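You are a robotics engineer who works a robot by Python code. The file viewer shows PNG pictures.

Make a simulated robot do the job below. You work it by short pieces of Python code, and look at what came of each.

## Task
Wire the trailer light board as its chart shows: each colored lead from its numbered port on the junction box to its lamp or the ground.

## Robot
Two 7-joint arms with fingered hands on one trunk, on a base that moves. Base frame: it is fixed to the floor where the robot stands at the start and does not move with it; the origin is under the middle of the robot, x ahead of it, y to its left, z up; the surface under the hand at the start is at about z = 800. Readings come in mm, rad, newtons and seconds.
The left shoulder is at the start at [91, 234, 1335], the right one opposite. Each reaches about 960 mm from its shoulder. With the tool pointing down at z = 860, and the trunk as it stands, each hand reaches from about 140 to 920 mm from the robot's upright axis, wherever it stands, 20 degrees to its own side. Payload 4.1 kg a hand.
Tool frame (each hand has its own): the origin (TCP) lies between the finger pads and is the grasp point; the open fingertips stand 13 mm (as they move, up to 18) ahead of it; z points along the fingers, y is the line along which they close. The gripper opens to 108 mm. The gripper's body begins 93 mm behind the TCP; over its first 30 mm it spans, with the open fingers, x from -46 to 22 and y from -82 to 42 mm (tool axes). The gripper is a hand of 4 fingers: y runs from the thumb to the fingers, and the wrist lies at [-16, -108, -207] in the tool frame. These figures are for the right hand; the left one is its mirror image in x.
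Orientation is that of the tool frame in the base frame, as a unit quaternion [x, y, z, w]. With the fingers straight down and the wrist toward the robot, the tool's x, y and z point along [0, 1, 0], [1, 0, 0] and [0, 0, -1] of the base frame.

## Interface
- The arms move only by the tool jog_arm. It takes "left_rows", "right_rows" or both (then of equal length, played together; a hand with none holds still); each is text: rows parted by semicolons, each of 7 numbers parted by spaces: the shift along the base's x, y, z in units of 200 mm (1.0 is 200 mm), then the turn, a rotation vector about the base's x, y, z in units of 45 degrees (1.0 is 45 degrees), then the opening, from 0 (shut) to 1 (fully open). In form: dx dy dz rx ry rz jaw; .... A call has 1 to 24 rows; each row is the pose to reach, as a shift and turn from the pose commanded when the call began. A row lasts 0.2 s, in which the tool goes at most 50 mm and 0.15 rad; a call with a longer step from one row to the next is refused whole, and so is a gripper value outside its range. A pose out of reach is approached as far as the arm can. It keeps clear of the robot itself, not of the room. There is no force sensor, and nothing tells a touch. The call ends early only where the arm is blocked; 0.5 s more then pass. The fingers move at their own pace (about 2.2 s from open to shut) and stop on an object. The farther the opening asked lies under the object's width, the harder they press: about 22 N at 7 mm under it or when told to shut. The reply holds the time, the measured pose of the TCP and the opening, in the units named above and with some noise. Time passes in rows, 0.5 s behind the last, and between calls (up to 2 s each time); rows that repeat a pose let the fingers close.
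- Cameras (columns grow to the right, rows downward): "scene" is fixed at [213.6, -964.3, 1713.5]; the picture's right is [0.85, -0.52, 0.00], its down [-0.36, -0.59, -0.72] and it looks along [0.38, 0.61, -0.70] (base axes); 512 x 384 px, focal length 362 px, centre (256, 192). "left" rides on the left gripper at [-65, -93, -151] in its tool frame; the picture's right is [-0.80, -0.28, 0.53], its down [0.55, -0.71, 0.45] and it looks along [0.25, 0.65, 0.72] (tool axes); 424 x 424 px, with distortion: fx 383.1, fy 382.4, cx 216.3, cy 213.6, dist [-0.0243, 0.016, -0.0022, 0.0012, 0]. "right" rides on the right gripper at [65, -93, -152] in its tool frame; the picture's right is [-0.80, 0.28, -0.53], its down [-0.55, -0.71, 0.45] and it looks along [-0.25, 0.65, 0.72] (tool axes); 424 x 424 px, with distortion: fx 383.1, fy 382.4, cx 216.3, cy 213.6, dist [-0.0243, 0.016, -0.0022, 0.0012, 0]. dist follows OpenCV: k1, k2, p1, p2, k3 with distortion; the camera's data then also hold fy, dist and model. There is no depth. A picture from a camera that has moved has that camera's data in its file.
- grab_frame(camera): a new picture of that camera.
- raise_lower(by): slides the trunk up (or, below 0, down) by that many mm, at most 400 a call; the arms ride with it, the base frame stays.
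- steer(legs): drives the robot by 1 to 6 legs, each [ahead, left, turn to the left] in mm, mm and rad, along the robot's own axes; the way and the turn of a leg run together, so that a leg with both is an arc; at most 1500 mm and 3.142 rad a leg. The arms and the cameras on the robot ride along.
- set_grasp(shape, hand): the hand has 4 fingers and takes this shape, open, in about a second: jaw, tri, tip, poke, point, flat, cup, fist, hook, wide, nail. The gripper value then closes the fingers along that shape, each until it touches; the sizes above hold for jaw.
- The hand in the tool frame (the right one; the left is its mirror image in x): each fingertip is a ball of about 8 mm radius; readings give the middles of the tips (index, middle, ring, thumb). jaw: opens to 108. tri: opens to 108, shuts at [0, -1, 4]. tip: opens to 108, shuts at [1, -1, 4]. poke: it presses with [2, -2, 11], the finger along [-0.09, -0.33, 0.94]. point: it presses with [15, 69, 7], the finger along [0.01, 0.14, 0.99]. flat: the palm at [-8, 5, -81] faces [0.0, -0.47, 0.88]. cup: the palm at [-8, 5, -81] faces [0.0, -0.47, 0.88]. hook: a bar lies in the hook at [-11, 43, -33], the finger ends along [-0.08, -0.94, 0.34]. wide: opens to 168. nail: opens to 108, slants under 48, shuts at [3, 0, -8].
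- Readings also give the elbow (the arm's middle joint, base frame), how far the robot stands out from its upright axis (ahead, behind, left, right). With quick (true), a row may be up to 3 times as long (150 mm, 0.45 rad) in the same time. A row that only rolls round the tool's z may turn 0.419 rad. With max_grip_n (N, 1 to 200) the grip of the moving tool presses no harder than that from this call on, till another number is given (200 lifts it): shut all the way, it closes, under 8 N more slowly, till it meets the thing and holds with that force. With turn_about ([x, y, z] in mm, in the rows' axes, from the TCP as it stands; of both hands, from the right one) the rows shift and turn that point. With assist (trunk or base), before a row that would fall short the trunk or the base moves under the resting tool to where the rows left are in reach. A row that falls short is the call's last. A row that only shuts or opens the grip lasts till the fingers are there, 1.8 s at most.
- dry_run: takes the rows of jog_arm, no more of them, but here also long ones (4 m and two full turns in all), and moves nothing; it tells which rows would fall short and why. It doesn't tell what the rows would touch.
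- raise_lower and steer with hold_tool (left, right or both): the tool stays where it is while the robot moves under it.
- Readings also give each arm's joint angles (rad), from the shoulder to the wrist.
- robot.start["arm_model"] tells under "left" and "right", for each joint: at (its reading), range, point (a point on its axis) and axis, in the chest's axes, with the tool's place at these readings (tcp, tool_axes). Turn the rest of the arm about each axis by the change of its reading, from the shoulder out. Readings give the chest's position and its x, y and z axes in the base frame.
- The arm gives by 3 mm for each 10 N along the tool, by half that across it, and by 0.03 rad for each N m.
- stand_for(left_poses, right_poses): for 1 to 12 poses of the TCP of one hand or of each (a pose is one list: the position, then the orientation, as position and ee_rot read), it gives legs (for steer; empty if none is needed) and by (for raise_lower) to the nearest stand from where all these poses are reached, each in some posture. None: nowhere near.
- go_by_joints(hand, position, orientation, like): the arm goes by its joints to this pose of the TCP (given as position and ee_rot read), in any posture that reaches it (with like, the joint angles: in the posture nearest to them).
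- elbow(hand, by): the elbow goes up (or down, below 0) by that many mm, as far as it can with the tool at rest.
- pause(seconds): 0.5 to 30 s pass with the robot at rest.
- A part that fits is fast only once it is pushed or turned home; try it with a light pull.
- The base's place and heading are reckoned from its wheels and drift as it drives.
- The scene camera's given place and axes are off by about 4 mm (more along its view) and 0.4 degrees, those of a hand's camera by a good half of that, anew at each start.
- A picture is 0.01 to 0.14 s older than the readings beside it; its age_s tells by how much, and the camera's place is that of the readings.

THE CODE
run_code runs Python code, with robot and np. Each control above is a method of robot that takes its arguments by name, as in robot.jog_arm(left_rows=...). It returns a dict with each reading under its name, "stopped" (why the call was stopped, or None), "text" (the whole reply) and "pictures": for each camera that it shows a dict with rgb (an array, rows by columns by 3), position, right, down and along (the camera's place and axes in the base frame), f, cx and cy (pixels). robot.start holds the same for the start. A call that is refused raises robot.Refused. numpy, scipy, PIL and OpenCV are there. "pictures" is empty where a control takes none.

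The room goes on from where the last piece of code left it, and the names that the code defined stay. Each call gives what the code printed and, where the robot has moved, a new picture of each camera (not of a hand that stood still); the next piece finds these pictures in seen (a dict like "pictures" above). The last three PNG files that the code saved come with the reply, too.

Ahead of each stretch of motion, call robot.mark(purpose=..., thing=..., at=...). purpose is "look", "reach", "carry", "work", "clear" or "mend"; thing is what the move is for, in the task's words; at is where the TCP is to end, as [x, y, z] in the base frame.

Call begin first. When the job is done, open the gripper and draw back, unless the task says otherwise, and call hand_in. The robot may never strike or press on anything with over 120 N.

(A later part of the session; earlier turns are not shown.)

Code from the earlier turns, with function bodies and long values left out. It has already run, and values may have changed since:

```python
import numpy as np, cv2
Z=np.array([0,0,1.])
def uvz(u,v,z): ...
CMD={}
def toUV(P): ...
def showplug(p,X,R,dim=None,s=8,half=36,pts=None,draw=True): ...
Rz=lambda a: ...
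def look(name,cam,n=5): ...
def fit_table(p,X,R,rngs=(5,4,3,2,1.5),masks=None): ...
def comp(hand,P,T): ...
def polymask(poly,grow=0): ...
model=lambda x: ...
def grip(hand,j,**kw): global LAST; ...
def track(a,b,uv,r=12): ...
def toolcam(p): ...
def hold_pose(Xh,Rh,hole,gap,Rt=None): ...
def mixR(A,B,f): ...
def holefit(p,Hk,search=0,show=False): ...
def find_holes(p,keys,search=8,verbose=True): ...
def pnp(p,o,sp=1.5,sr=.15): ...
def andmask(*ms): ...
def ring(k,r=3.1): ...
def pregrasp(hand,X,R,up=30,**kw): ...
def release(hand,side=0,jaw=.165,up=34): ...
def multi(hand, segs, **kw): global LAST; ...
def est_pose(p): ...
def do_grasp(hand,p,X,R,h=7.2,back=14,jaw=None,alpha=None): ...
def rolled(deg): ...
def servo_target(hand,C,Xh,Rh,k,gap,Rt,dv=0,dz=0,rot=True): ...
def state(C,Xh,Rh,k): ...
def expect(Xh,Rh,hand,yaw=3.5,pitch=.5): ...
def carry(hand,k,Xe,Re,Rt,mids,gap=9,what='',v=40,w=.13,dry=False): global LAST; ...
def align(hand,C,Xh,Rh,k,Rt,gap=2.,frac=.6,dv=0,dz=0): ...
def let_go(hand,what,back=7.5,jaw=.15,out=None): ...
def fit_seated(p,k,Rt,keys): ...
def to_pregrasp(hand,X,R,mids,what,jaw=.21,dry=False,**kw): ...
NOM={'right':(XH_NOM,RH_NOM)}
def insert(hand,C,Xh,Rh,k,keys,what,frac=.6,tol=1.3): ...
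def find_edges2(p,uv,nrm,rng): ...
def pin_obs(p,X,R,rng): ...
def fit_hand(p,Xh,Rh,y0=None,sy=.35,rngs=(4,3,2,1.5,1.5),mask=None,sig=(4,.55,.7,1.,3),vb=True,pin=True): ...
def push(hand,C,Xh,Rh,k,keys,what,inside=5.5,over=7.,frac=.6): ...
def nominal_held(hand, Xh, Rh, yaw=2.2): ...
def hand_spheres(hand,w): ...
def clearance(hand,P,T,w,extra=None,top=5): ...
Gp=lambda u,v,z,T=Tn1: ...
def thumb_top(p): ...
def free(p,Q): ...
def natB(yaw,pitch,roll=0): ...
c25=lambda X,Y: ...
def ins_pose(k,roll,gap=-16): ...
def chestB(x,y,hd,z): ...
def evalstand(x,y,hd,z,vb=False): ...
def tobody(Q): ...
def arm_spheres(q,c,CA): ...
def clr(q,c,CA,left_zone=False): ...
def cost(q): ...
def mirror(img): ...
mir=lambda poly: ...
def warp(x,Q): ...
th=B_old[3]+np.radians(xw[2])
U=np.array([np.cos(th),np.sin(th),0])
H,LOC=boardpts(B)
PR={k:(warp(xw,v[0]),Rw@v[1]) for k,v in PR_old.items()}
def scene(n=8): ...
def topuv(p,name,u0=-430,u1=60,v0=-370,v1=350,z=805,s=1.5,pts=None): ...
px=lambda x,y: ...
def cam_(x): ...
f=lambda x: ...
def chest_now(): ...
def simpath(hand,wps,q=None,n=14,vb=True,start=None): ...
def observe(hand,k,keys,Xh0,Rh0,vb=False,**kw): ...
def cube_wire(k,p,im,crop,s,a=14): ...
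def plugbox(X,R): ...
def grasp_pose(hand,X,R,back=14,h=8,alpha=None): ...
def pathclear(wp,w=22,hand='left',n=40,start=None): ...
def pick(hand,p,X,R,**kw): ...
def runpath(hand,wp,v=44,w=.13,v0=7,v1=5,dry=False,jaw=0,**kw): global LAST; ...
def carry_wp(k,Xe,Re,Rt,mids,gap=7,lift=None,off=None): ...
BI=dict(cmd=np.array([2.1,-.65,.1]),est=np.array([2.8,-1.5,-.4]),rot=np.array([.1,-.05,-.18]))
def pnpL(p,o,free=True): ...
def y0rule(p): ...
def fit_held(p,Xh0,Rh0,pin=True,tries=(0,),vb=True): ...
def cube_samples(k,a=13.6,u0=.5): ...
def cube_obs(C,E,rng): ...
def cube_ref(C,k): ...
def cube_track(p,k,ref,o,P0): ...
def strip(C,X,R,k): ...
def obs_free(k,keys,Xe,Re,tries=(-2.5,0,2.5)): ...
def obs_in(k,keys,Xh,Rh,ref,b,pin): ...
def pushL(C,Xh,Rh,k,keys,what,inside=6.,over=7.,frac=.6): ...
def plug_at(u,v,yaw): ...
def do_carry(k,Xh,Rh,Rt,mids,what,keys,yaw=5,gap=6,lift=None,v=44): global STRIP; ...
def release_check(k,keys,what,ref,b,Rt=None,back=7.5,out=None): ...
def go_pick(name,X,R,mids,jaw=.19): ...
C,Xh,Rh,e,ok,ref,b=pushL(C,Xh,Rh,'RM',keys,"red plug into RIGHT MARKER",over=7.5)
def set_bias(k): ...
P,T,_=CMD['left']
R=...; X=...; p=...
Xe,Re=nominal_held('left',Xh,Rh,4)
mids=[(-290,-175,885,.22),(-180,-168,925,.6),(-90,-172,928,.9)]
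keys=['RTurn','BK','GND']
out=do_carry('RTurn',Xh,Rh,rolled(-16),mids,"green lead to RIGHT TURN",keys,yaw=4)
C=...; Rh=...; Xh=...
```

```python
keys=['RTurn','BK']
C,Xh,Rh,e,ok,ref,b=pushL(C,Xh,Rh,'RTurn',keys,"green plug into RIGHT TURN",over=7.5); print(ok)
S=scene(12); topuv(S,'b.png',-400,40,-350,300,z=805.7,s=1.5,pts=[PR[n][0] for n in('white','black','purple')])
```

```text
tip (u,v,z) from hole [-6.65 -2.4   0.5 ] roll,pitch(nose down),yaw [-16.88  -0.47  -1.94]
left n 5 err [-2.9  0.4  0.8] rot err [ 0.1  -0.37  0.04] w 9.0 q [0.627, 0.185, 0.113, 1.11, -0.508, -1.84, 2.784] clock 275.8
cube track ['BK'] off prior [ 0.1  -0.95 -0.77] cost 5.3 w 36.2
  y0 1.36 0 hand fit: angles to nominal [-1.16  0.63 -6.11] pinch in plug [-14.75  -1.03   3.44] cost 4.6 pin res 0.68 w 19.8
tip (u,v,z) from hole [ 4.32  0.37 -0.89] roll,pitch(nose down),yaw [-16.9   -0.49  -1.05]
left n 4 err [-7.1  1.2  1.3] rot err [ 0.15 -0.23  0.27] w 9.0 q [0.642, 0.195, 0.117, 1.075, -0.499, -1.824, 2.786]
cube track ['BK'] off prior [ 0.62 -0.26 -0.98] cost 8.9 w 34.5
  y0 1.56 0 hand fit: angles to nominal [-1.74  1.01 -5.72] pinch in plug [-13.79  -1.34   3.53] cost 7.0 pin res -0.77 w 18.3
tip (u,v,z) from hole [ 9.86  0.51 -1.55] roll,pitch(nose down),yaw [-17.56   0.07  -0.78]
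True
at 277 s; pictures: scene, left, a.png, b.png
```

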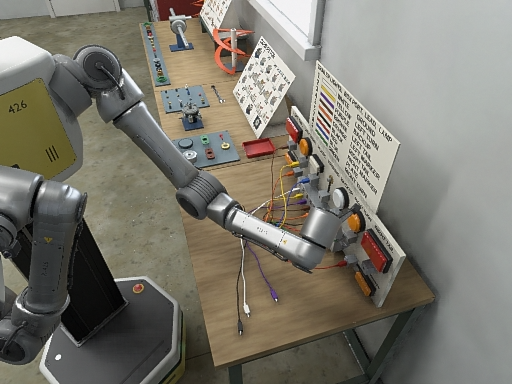

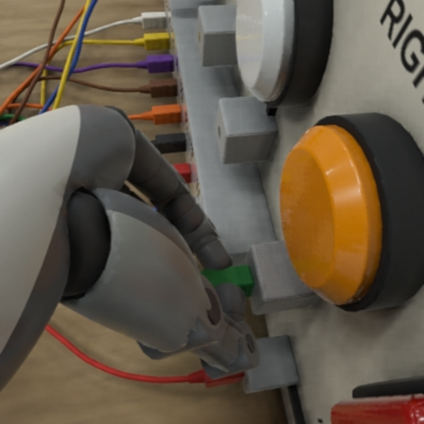

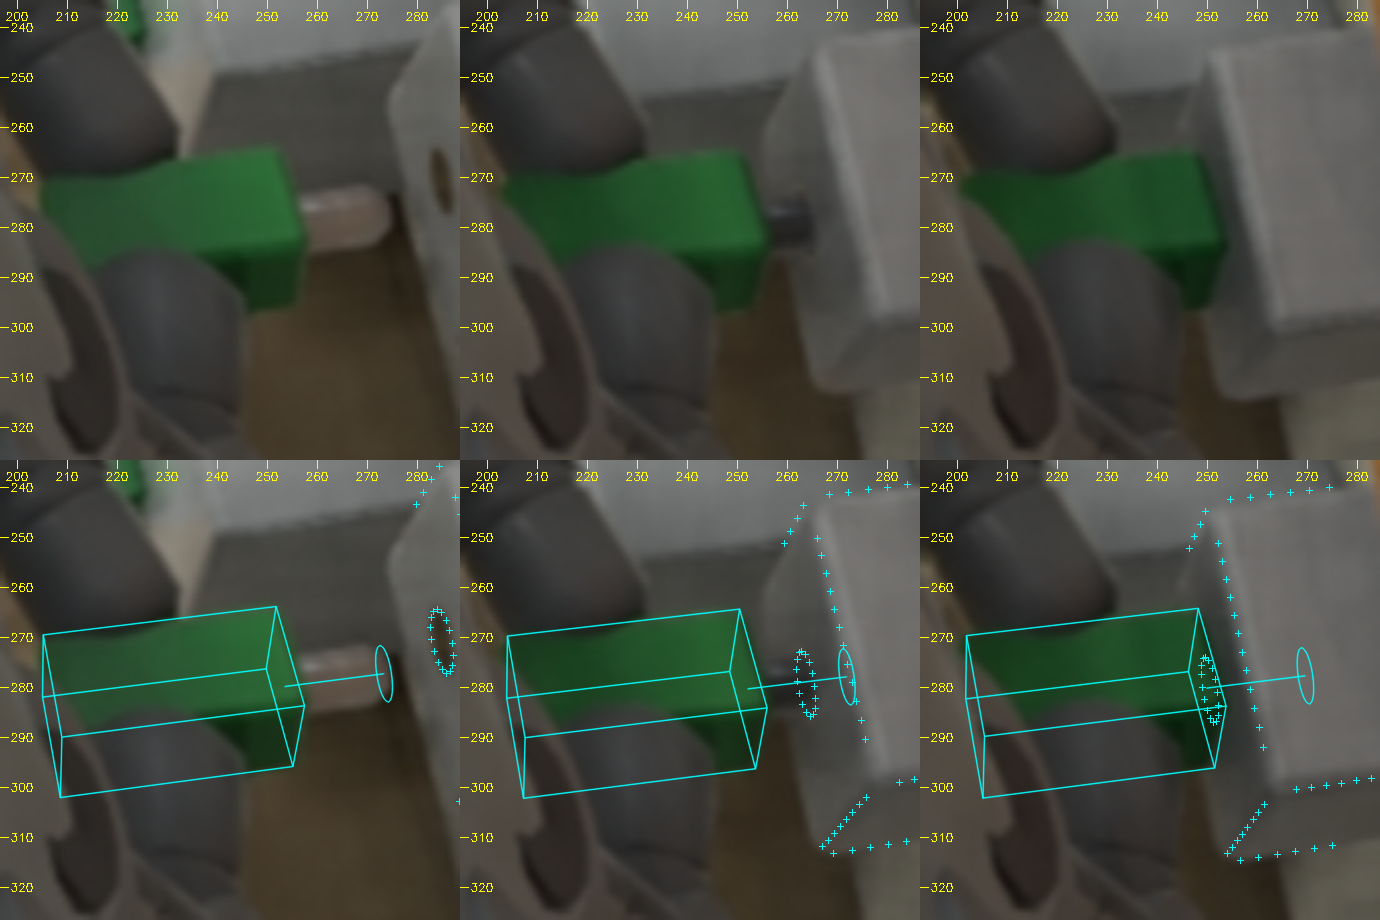

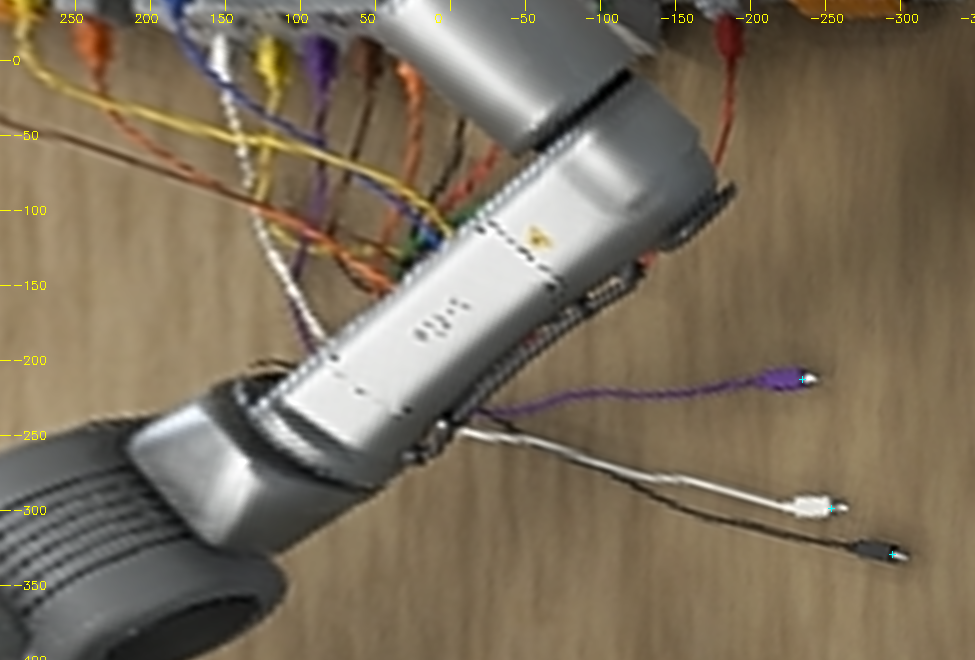

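```python
release_check('RTurn',keys,"green plug in RIGHT TURN",ref,b,Rt=rolled(-17),back=7.5)
DY=3
out=go_pick('white',*PR['white'],[(-130,-195,935,.36),(-255,-228,890,.88)],jaw=.185)
if out:
    p,X,R=out
    Pg,Tg=grasp_pose('left',X,R,back=14.5,h=7.2)
    topuv(p,'c.png',-350,-260,-310,-190,z=802.3,s=8,pts=[Pg+Tg@[-2,y,-8] for y in(-16,0,16)])
```

```text
left n 7 err [-1.   0.4  0.6] rot err [-0.03 -0.13  0.08] w 16.6 q [0.627, 0.173, 0.12, 1.206, -0.538, -1.922, 2.731] clock 280.0
cube track ['BK'] off prior [-0.02  0.01 -0.15] cost 6.5 w 32.6
[(26.2, 'thumb', 'turn-1', (np.float64(-17.0), np.float64(-172.0), np.float64(936.0))), (35.9, 'thumb', 'turn-1', (np.float64(-26.0), np.float64(-174.0), np.float64(936.0)))]
[ -17. -172.  936.] q [ 0.64  0.17  0.12  1.18 -0.53 -1.91  2.74] m 0.09 e 0.0 elbow [-362.  -11. 1035.] wrist [-139. -246. 1123.]
[-126. -194.  935.] q [ 0.34  0.13 -0.17  1.66 -0.58 -1.85  2.38] m 0.16 e 0.0 elbow [-424.   71.  969.] wrist [-284. -200. 1107.]
[-205. -215.  916.] q [ 0.14  0.23 -0.41  1.9  -0.5  -1.62  2.12] m 0.38 e 0.0 elbow [-435.  156.  951.] wrist [-358. -144. 1078.]
[-315. -244.  831.] q [ 0.01  0.32 -0.67  1.85 -0.51 -1.26  2.03] m 0.67 e 0.0 elbow [-443.  217.  949.] wrist [-427. -115.  991.]
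15 rows: every row is in reach
left fingertips at the last pose, as now bent (base frame): [[430.0, -555.0, 838.0], [419.0, -517.0, 869.0], [420.0, -497.0, 865.0], [398.0, -545.0, 839.0]]
left n 15 err [-1.3  1.4  0.2] rot err [-0.07 -0.02  0.46] w 19.3 q [0.005, 0.321, -0.667, 1.857, -0.522, -1.262, 2.03]
plug moved [-1.39 -0.45  0.  ] yaw -107.05576484868381 uv [-299.96 -255.07  805.7 ]
at 283 s; pictures: scene, left, b.png, a.png, c.png
```

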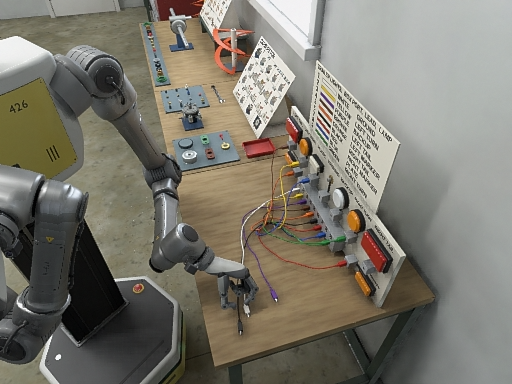

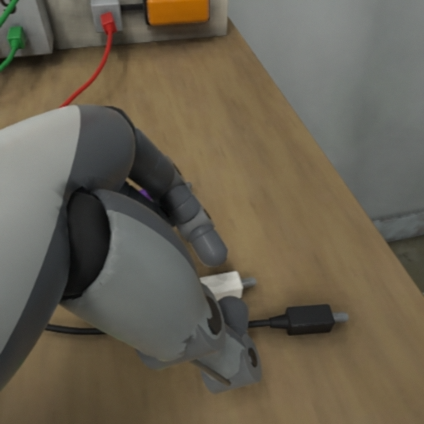

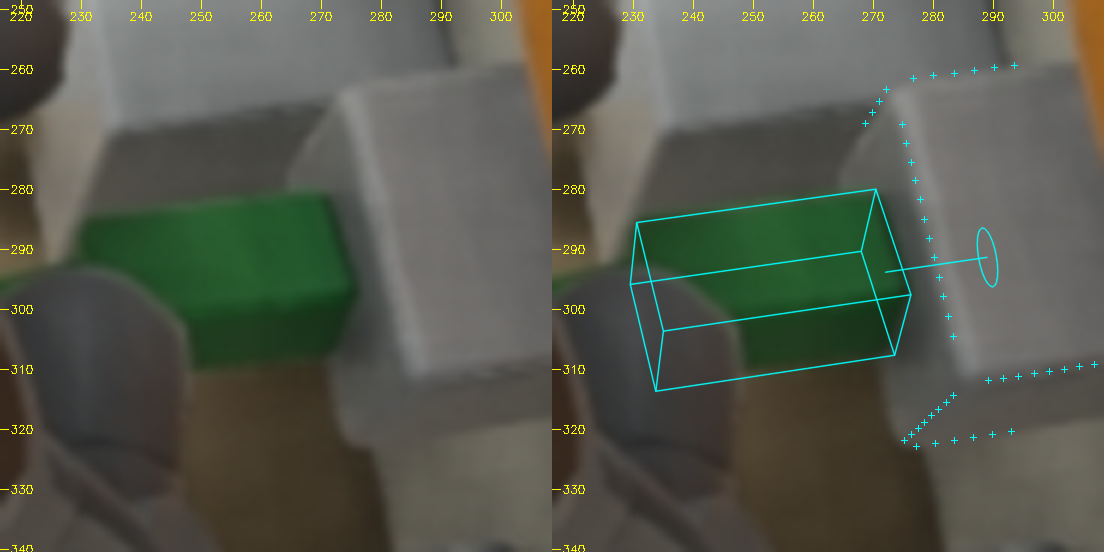

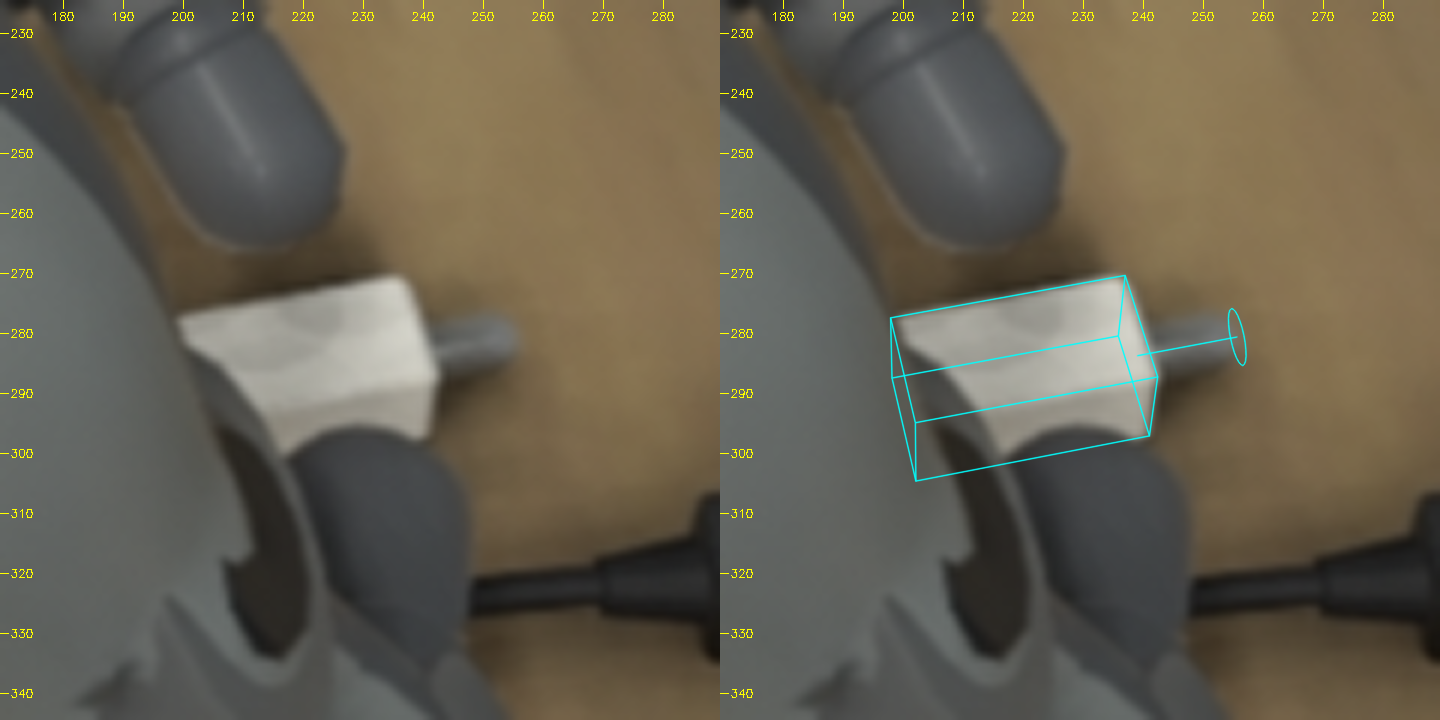

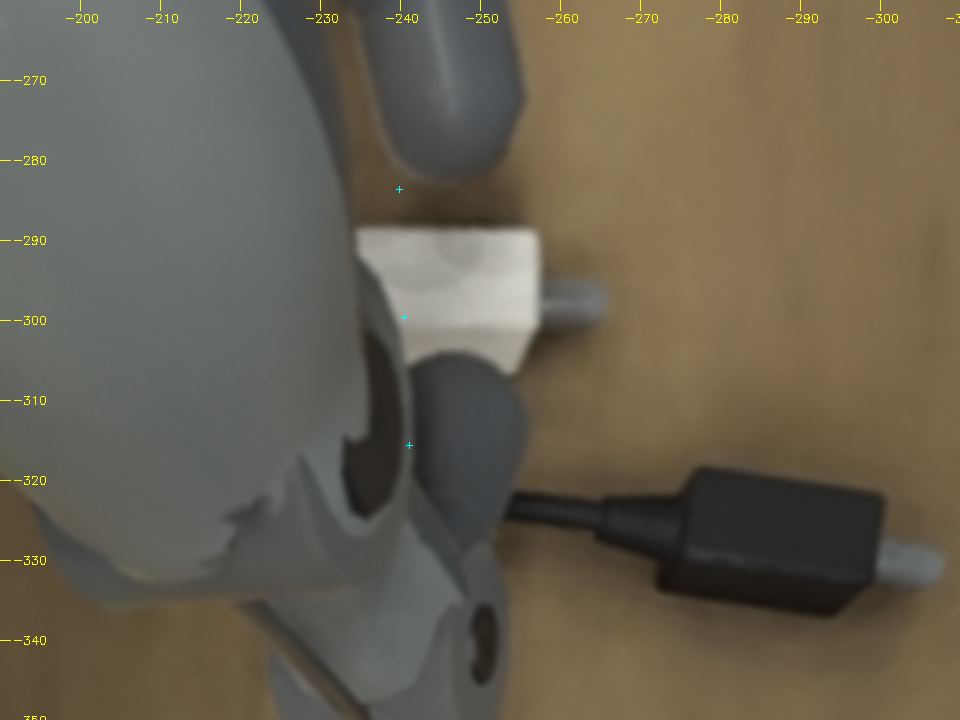

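```python
PR['black']=fit_table(p,*PR['black'],rngs=(4,3,2,1.5)); print(toUV(PR['black'][0]))
Xh,Rh,ok=pick('left',p,X,R,jaw=.15,back=14.5,h=7.4)
```

```text
[-331.1  -295.57  805.7 ]
offset [ 1.29 -1.38  0.06]
left n 5 err [-1.4  1.8  0.6] rot err [-0.07  0.16  0.21] w 8.9 q [0.005, 0.326, -0.644, 1.758, -0.522, -1.161, 2.066] clock 285.2
[[ -3.3  12.1  -7.5]
 [ -1.3 -13.9  -9.6]]
hand fit: angles to nominal [ 0.27  0.04 -3.47] pinch in plug [-14.09   0.23   2.52] cost 4.4 pin res 0.15
hold ok True
at 285 s; pictures: scene, left, b.png
```

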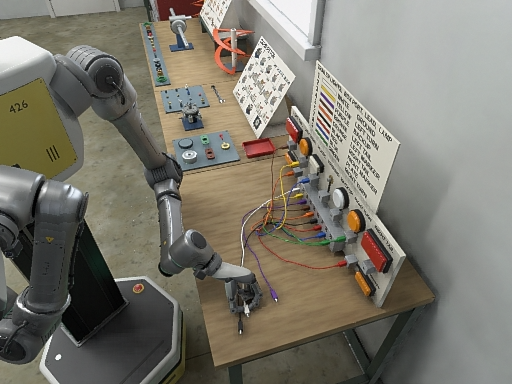

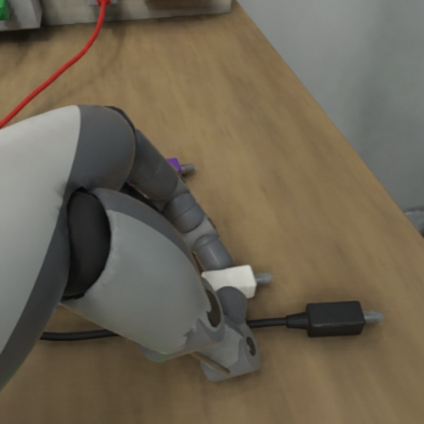

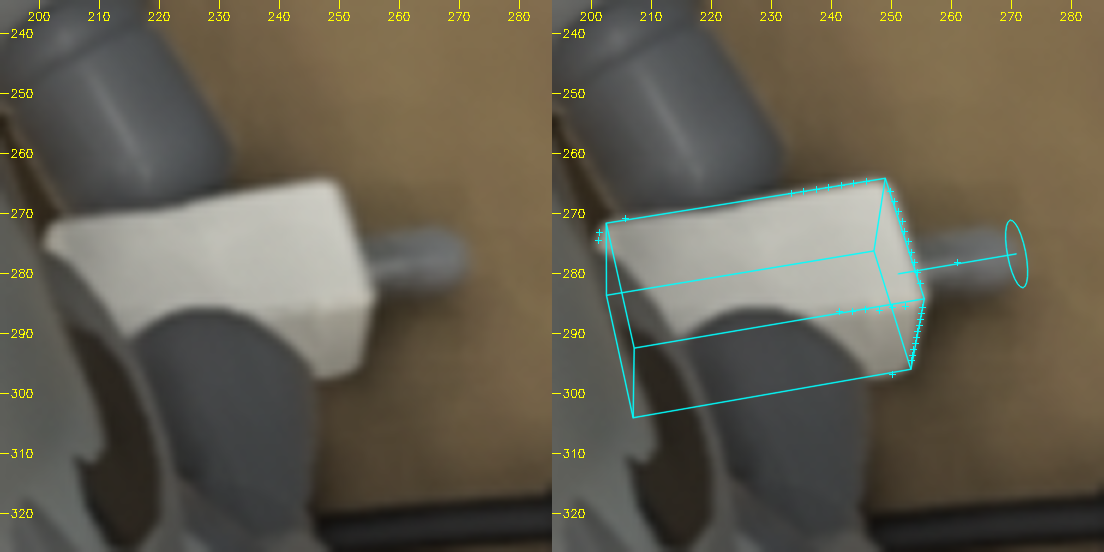

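```python
keys=['GND','PL']
out=do_carry('GND',Xh,Rh,rolled(-10),[(-278,-160,885,.2),(-205,-35,932,.58),(-105,0,936,.9)],"white lead to GROUND",['GND'],yaw=4.5)
if out: C,Xh,Rh,e=out
```

```text
[(23.7, 'thumb', 'sGND', (np.float64(-17.0), np.float64(-2.0), np.float64(907.0)))]
[-298. -244.  800.] q [ 0.02  0.32 -0.65  1.74 -0.52 -1.16  2.07] m 0.72 e 0.0 elbow [-442.  217.  950.] wrist [-411. -117.  960.]
[-273. -147.  891.] q [-0.11  0.26 -0.51  2.08 -0.61 -1.54  2.07] m 0.43 e 0.0 elbow [-484.  246.  944.] wrist [-422.  -64. 1052.]
[-222.  -47.  929.] q [-0.14  0.19 -0.3   2.19 -0.67 -1.8   2.16] m 0.21 e 0.0 elbow [-506.  243.  941.] wrist [-388.  -30. 1094.]
[-143.  -12.  935.] q [ 0.06  0.16 -0.04  2.   -0.67 -1.97  2.31] m 0.03 e 0.0 elbow [-467.  173.  942.] wrist [-295.  -61. 1107.]
[-17.  -2. 907.] q [ 0.31  0.24  0.2   1.52 -0.57 -1.91  2.53] m 0.09 e 0.0 elbow [-385.  108.  976.] wrist [-140.  -93. 1084.]
19 every row is in reach
left n 19 err [ 0.6  0.2 -0. ] rot err [ 0.06 -0.2   0.34] w 6.6 q [0.319, 0.209, 0.243, 1.524, -0.621, -1.895, 2.491] clock 289.7
  GND [280.88 272.03] off [-4.68 -2.01] depth 0.66 ring 0.023 rad 2.69
pnp ['GND'] off prior (u,v,z) [ 0.33 -0.35 -0.07] rot [ 0.1  -0.05 -0.18] | to cmd [ 2.21 -1.49 -0.27] to est [ 2.58 -1.74  0.12] sd [0.33 0.25 0.75]
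  y0 1.16 -2.5 hand fit: angles to nominal [-0.47  0.55 -8.45] pinch in plug [-14.34  -1.18   2.33] cost 8.6 pin res -0.38 w 17.7
  y0 1.16 0 hand fit: angles to nominal [-0.41  0.63 -8.57] pinch in plug [-14.31  -1.2    2.28] cost 8.4 pin res -0.38 w 17.2
  y0 1.16 2.5 hand fit: angles to nominal [-0.41  0.65 -8.45] pinch in plug [-14.31  -1.19   2.29] cost 9.0 pin res -0.40 w 17.2
tip (u,v,z) from hole [-5.21 -2.39  0.11] roll,pitch(nose down),yaw [-10.21  -0.75  -3.76]
at 290 s; pictures: scene, left, b.png, a.png
```

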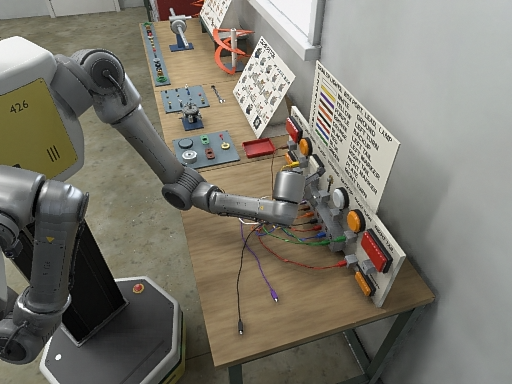

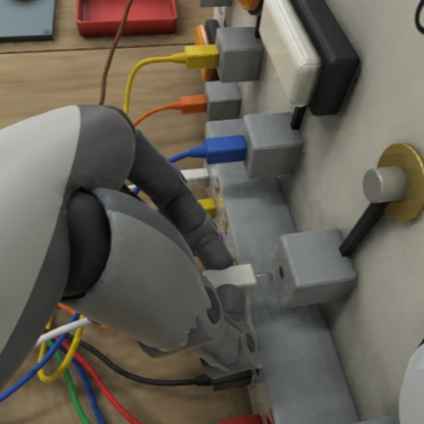

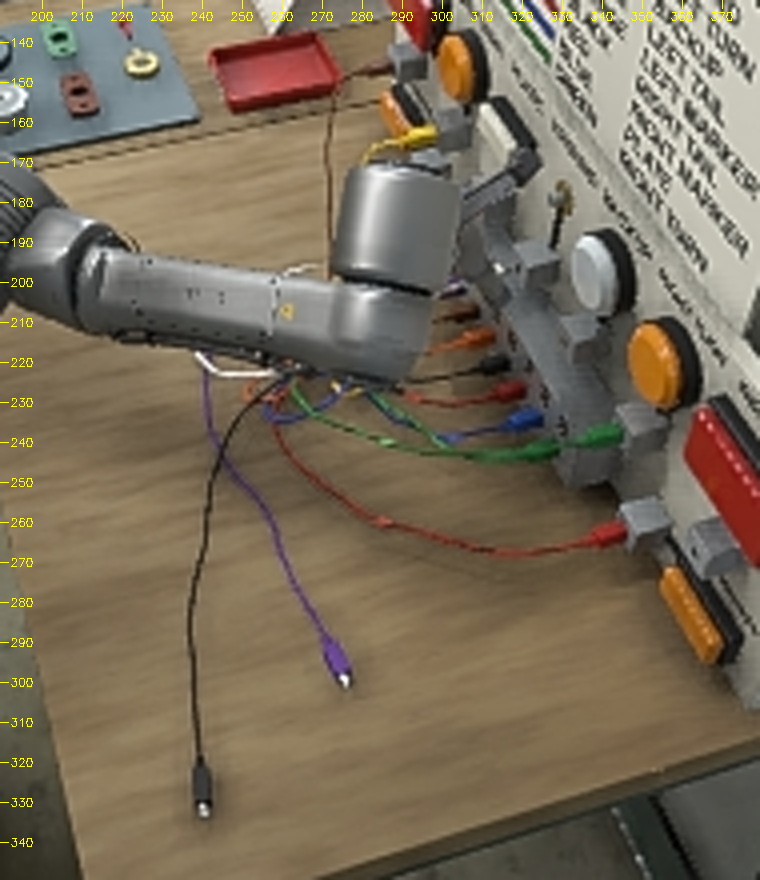

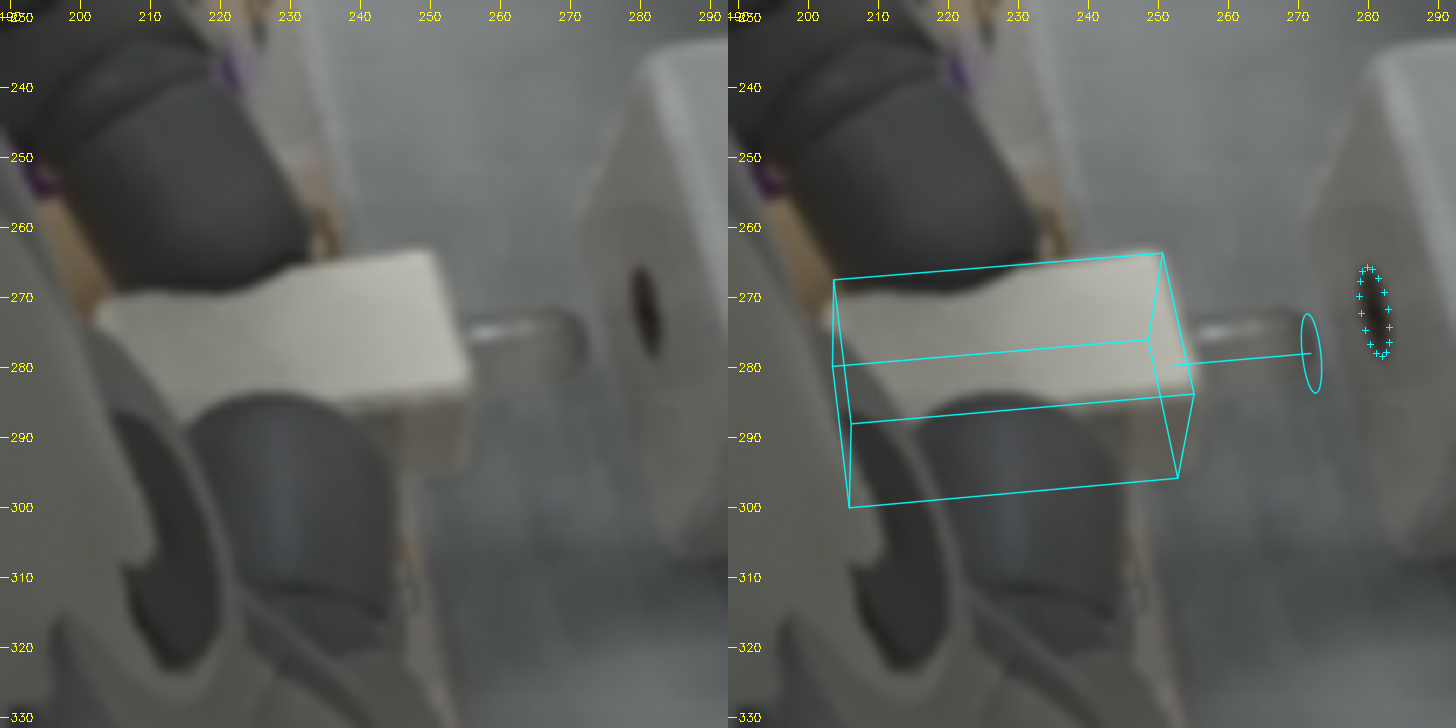

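```python
keys=['GND']
R1=Rh@Rz(np.radians(1.2)); Xh=Xh-6*Rh[:,0]+6*R1[:,0]; Rh=R1
C,Xh,Rh,e,ok,ref,b=pushL(C,Xh,Rh,'GND',keys,"white plug into GROUND",over=7.5); print(ok)
```

```text
tip (u,v,z) from hole [-5.19 -2.07  0.05] roll,pitch(nose down),yaw [-10.22  -0.53  -2.58]
left n 5 err [-2.2  0.6  0.2] rot err [ 0.22 -0.24  0.04] w 7.1 q [0.34, 0.223, 0.258, 1.482, -0.616, -1.89, 2.503] clock 291.2
cube track [] off prior [ 1.08 -0.57  0.04] cost 3.2 w 39.1
  y0 1.37 0 hand fit: angles to nominal [-0.55  0.59 -5.48] pinch in plug [-13.64  -0.87   2.93] cost 3.2 pin res 0.43 w 16.5
tip (u,v,z) from hole [ 3.86  0.29 -0.74] roll,pitch(nose down),yaw [-10.19   0.09   0.4 ]
left n 4 err [-6.2  2.3  0.5] rot err [ 0.22 -0.35  0.06] w 7.1 q [0.36, 0.22, 0.284, 1.452, -0.63, -1.866, 2.489]
cube track [] off prior [ 0.29 -0.77 -0.34] cost 4.9 w 36.9
  y0 1.44 0 hand fit: angles to nominal [-0.62  0.61 -6.24] pinch in plug [-12.76  -1.06   3.06] cost 2.1 pin res 0.45 w 15.4
tip (u,v,z) from hole [ 9.41  0.29 -0.41] roll,pitch(nose down),yaw [-10.3   -0.14  -0.32]
True
at 293 s; pictures: scene, left, a.png
```

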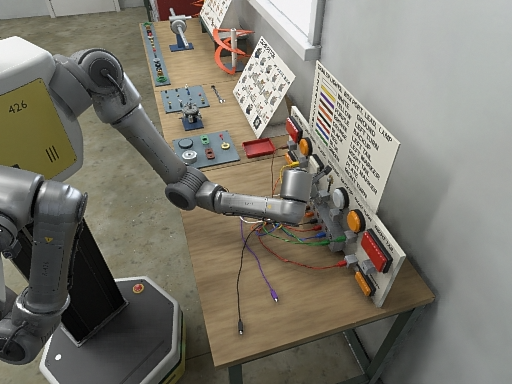

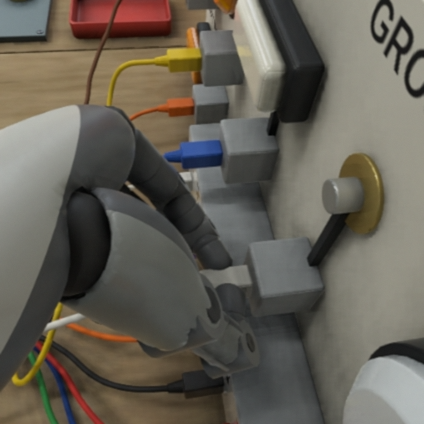

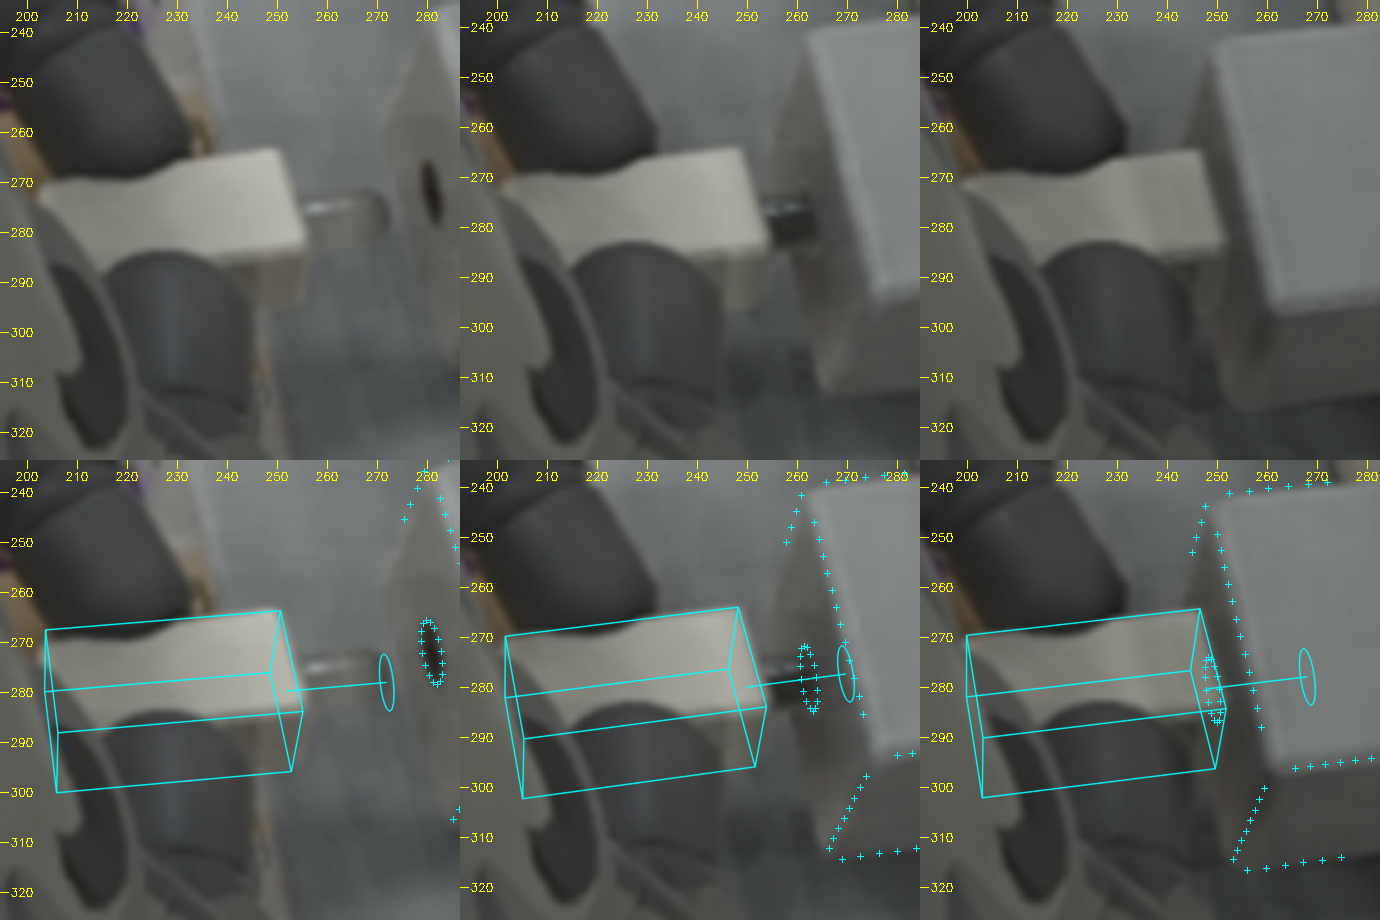

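```python
DY=3
X,R=PR['black']; Pg,Tg=grasp_pose('left',X,R)
Xe,Re=nominal_held('left',*NOM['left'],5)
for ro in (20,28,36):
    P,T=hold_pose(Xe,Re,H['RTail'],6,rolled(-ro))
    wp=[(uvz(-270,-275,880),mixR(Tg,T,.22)),(uvz(-170,-270,922),mixR(Tg,T,.6)),(uvz(-85,-275,925),mixR(Tg,T,.9)),(P,T),(P+24*U,T)]
    print(ro,clearance('left',P+16*U,T,10,top=4)); simpath('left',wp,q=[0.05,0.3,-0.65,1.72,-0.5,-1.1,2.0],n=3,start=[Pg,Tg,0])
release_check('GND',keys,"white plug in GROUND",ref,b,Rt=rolled(-10),back=7.5)
out=go_pick('black',X,R,[(-120,-70,950,.3),(-260,-200,910,.8),(-325,-262,868,.98)],jaw=.19)
if out: p,X,R=out
```

```text
20 [(5.4, 'thumb', 'sRTail'), (7.1, 'index', 'sRTail'), (16.1, 'thumb', 'tail-1'), (33.3, 'middle', 'sRTail')]
[-329. -285.  801.] q [ 0.07  0.29 -0.68  1.7  -0.49 -1.1   1.98] m 0.69 e 0.0 elbow [-444.  192.  948.] wrist [-424. -143.  961.]
[-235. -272.  901.] q [ 0.2   0.11 -0.41  1.76 -0.56 -1.56  2.15] m 0.45 e 0.0 elbow [-464.  112.  950.] wrist [-383. -192. 1064.]
[-143. -271.  924.] q [ 0.47  0.02 -0.15  1.44 -0.61 -1.78  2.52] m 0.22 e 0.0 elbow [-442.    9.  990.] wrist [-297. -272. 1100.]
[   9. -277.  907.] q [ 0.94  0.19  0.06  0.55 -0.4  -1.6   3.  ] m 0.01 e 0.1 elbow [-339.  -90. 1125.] wrist [-113. -337. 1098.]
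28 [(5.4, 'thumb', 'sRTail'), (7.1, 'index', 'sRTail'), (14.9, 'thumb', 'tail-1'), (33.3, 'middle', 'sRTail')]
[-329. -285.  801.] q [ 0.07  0.29 -0.68  1.7  -0.49 -1.1   1.98] m 0.69 e 0.0 elbow [-444.  192.  948.] wrist [-424. -143.  961.]
[-235. -272.  901.] q [ 0.18  0.12 -0.4   1.78 -0.53 -1.52  2.16] m 0.48 e 0.0 elbow [-465.  118.  949.] wrist [-378. -184. 1065.]
[-143. -271.  924.] q [ 0.43  0.02 -0.12  1.51 -0.56 -1.74  2.53] m 0.27 e 0.0 elbow [-447.   19.  983.] wrist [-293. -253. 1103.]
[   9. -278.  907.] q [ 0.85  0.17  0.13  0.76 -0.38 -1.6   2.97] m 0.03 e 0.0 elbow [-345.  -69. 1095.] wrist [-113. -310. 1105.]
36 [(5.4, 'thumb', 'sRTail'), (7.1, 'index', 'sRTail'), (14.3, 'thumb', 'tail-1'), (33.3, 'middle', 'sRTail')]
[-329. -285.  801.] q [ 0.07  0.29 -0.68  1.7  -0.49 -1.1   1.98] m 0.69 e 0.0 elbow [-444.  192.  948.] wrist [-424. -143.  961.]
[-235. -272.  901.] q [ 0.16  0.12 -0.39  1.81 -0.49 -1.49  2.18] m 0.52 e 0.0 elbow [-466.  125.  947.] wrist [-372. -175. 1064.]
[-144. -271.  924.] q [ 0.4   0.01 -0.09  1.58 -0.51 -1.68  2.54] m 0.33 e 0.0 elbow [-453.   30.  977.] wrist [-289. -233. 1104.]
[   9. -278.  908.] q [ 0.78  0.16  0.18  0.92 -0.34 -1.56  2.95] m 0.05 e 0.0 elbow [-353.  -52. 1073.] wrist [-113. -283. 1108.]
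left n 7 err [0.2 0.7 1.1] rot err [ 0.11 -0.24  0.01] w 16.4 q [0.358, 0.201, 0.283, 1.566, -0.668, -1.951, 2.426] clock 295.6
cube track [] off prior [ 0.41 -0.75 -0.17] cost 3.1 w 36.0
[(31.0, 'thumb', 'sGND', (np.float64(-18.0), np.float64(-0.0), np.float64(937.0))), (39.7, 'index', 'sGND', (np.float64(-28.0), np.float64(-6.0), np.float64(939.0)))]
[-18.  -0. 937.] q [ 0.36  0.2   0.28  1.55 -0.67 -1.95  2.43] m 0.06 e 0.0 elbow [-387.   83.  980.] wrist [-138.  -95. 1115.]
[-136.  -83.  949.] q [ 0.12  0.12 -0.07  1.96 -0.67 -1.84  2.12] m 0.17 e 0.0 elbow [-463.  142.  945.] wrist [-299.  -93. 1117.]
[-232. -173.  922.] q [-0.01  0.19 -0.37  2.06 -0.56 -1.55  1.92] m 0.45 e 0.0 elbow [-478.  197.  940.] wrist [-380.  -90. 1083.]
[-346. -283.  831.] q [ 0.03  0.21 -0.63  1.79 -0.51 -1.17  1.86] m 0.61 e 0.0 elbow [-473.  189.  941.] wrist [-440. -141.  991.]
16 rows: every row is in reach
left fingertips at the last pose, as now bent (base frame): [[389.0, -587.0, 838.0], [383.0, -546.0, 868.0], [386.0, -528.0, 865.0], [359.0, -573.0, 839.0]]
left n 16 err [-2.   0.5  0.8] rot err [-0.19  0.16 -0.01] w 19.9 q [0.028, 0.23, -0.648, 1.81, -0.504, -1.173, 1.881]
plug moved [ 0.72 -0.28  0.  ] yaw -116.88928919462289 uv [-330.33 -295.64  805.7 ]
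at 300 s; pictures: scene, left, b.png, a.png
```

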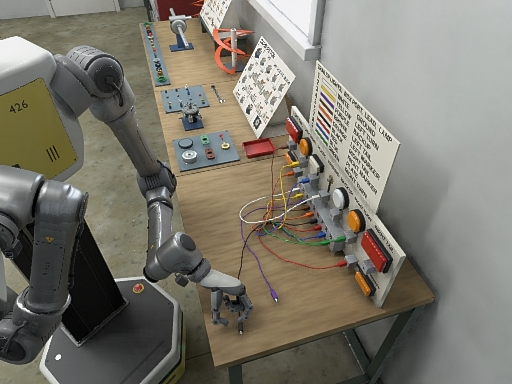

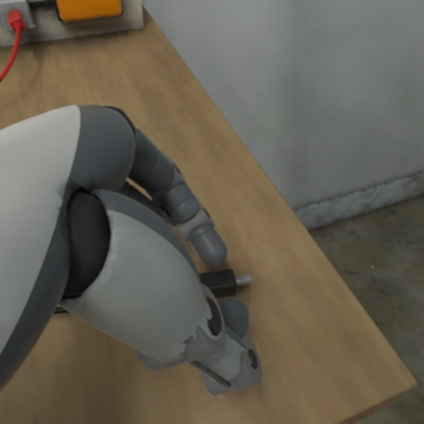

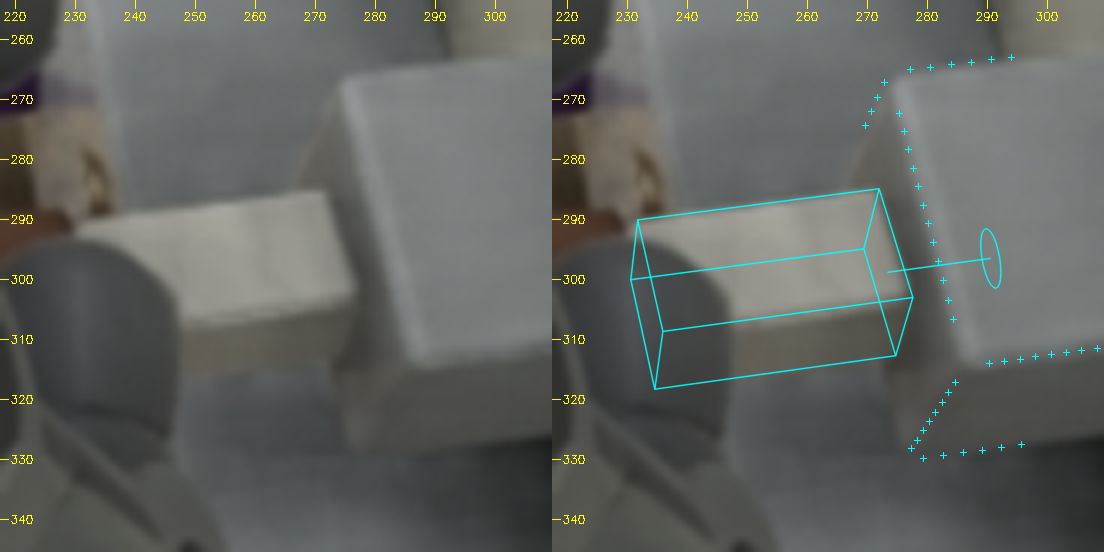

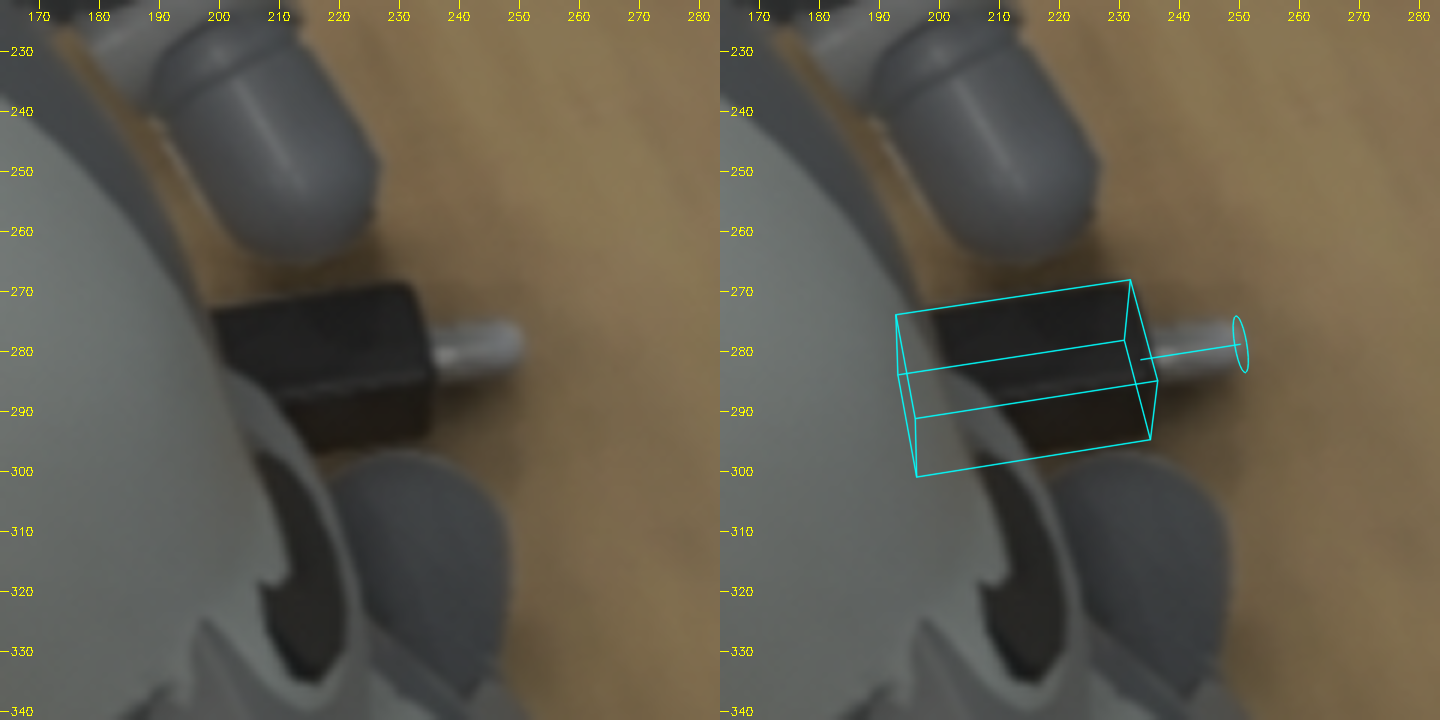

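```python
Xh,Rh,ok=pick('left',p,X,R,jaw=.19,back=14.5)
keys=['RTail']
if ok:
    mids=[(-268,-268,880,.22),(-170,-262,922,.6),(-88,-272,926,.9)]
    set_bias('RTail'); Xe,Re=nominal_held('left',Xh,Rh,5)
    WP=carry_wp('RTail',Xe,Re,rolled(-32),mids,gap=6,off=-BI['cmd']); WP.append((WP[-1][0]+26*U,WP[-1][1],0))
    if runpath('left',WP,dry=True):
        out=do_carry('RTail',Xh,Rh,rolled(-32),mids,"black lead to RIGHT TAIL",keys,yaw=5)
        if out: C,Xh,Rh,e=out
```

```text
offset [ 2.03 -0.45  0.5 ]
left n 6 err [-0.3  0.4  2.2] rot err [-0.17  0.24  0.39] w 7.7 q [0.038, 0.271, -0.632, 1.721, -0.471, -1.058, 1.901] clock 301.6
[[ -3.2  13.5  -6.8]
 [ -0.9 -12.9  -9.4]]
hand fit: angles to nominal [ 0.17 -0.15 -1.26] pinch in plug [-15.24  -0.31   2.47] cost 2.3 pin res 0.08
hold ok True
20 every row is in reach
[(24.2, 'thumb', 'sRTail', (np.float64(-18.0), np.float64(-278.0), np.float64(907.0)))]
[-326. -284.  800.] q [ 0.05  0.27 -0.64  1.7  -0.47 -1.06  1.9 ] m 0.67 e 0.0 elbow [-452.  194.  945.] wrist [-415. -139.  961.]
[-265. -267.  882.] q [ 0.09  0.16 -0.45  1.85 -0.49 -1.37  2.01] m 0.56 e 0.0 elbow [-472.  158.  942.] wrist [-390. -151. 1042.]
[-196. -262.  917.] q [ 0.24  0.03 -0.24  1.75 -0.55 -1.58  2.25] m 0.42 e 0.0 elbow [-476.   84.  953.] wrist [-343. -193. 1085.]
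[-128. -266.  925.] q [ 0.46 -0.02 -0.01  1.49 -0.57 -1.72  2.57] m 0.29 e 0.0 elbow [-452.    6.  987.] wrist [-272. -248. 1109.]
[ -18. -278.  908.] q [ 0.77  0.1   0.19  0.95 -0.45 -1.63  2.94] m 0.07 e 0.0 elbow [-373.  -59. 1065.] wrist [-139. -297. 1107.]
19 every row is in reach
left n 19 err [-0.3  0.5 -0.9] rot err [0.16 0.17 0.11] w 5.3 q [0.738, 0.147, 0.093, 1.007, -0.34, -1.679, 2.976] clock 306.5
  RTail [284.54 273.46] off [-4.82 -0.83] depth 0.54 ring 0.032 rad 2.98
pnp ['RTail'] off prior (u,v,z) [ 0.62 -0.27  0.05] rot [ 0.1  -0.05 -0.18] | to cmd [ 1.5  -0.69 -0.2 ] to est [ 2.58 -2.05  0.71] sd [0.24 0.12 0.79]
  y0 1.51 -2.5 hand fit: angles to nominal [-0.01  0.29 -3.55] pinch in plug [-16.    -1.24   3.47] cost 17.0 pin res -0.01 w 20.3
  y0 1.51 0 hand fit: angles to nominal [-0.02  0.35 -3.46] pinch in plug [-16.    -1.22   3.48] cost 16.4 pin res -0.02 w 20.3
  y0 1.51 2.5 hand fit: angles to nominal [-0.03  0.47 -3.25] pinch in plug [-16.01  -1.2    3.49] cost 16.2 pin res -0.05 w 20.3
tip (u,v,z) from hole [-5.11  0.07 -1.69] roll,pitch(nose down),yaw [-31.81   1.17   1.38]
at 307 s; pictures: scene, left, b.png, a.png
```

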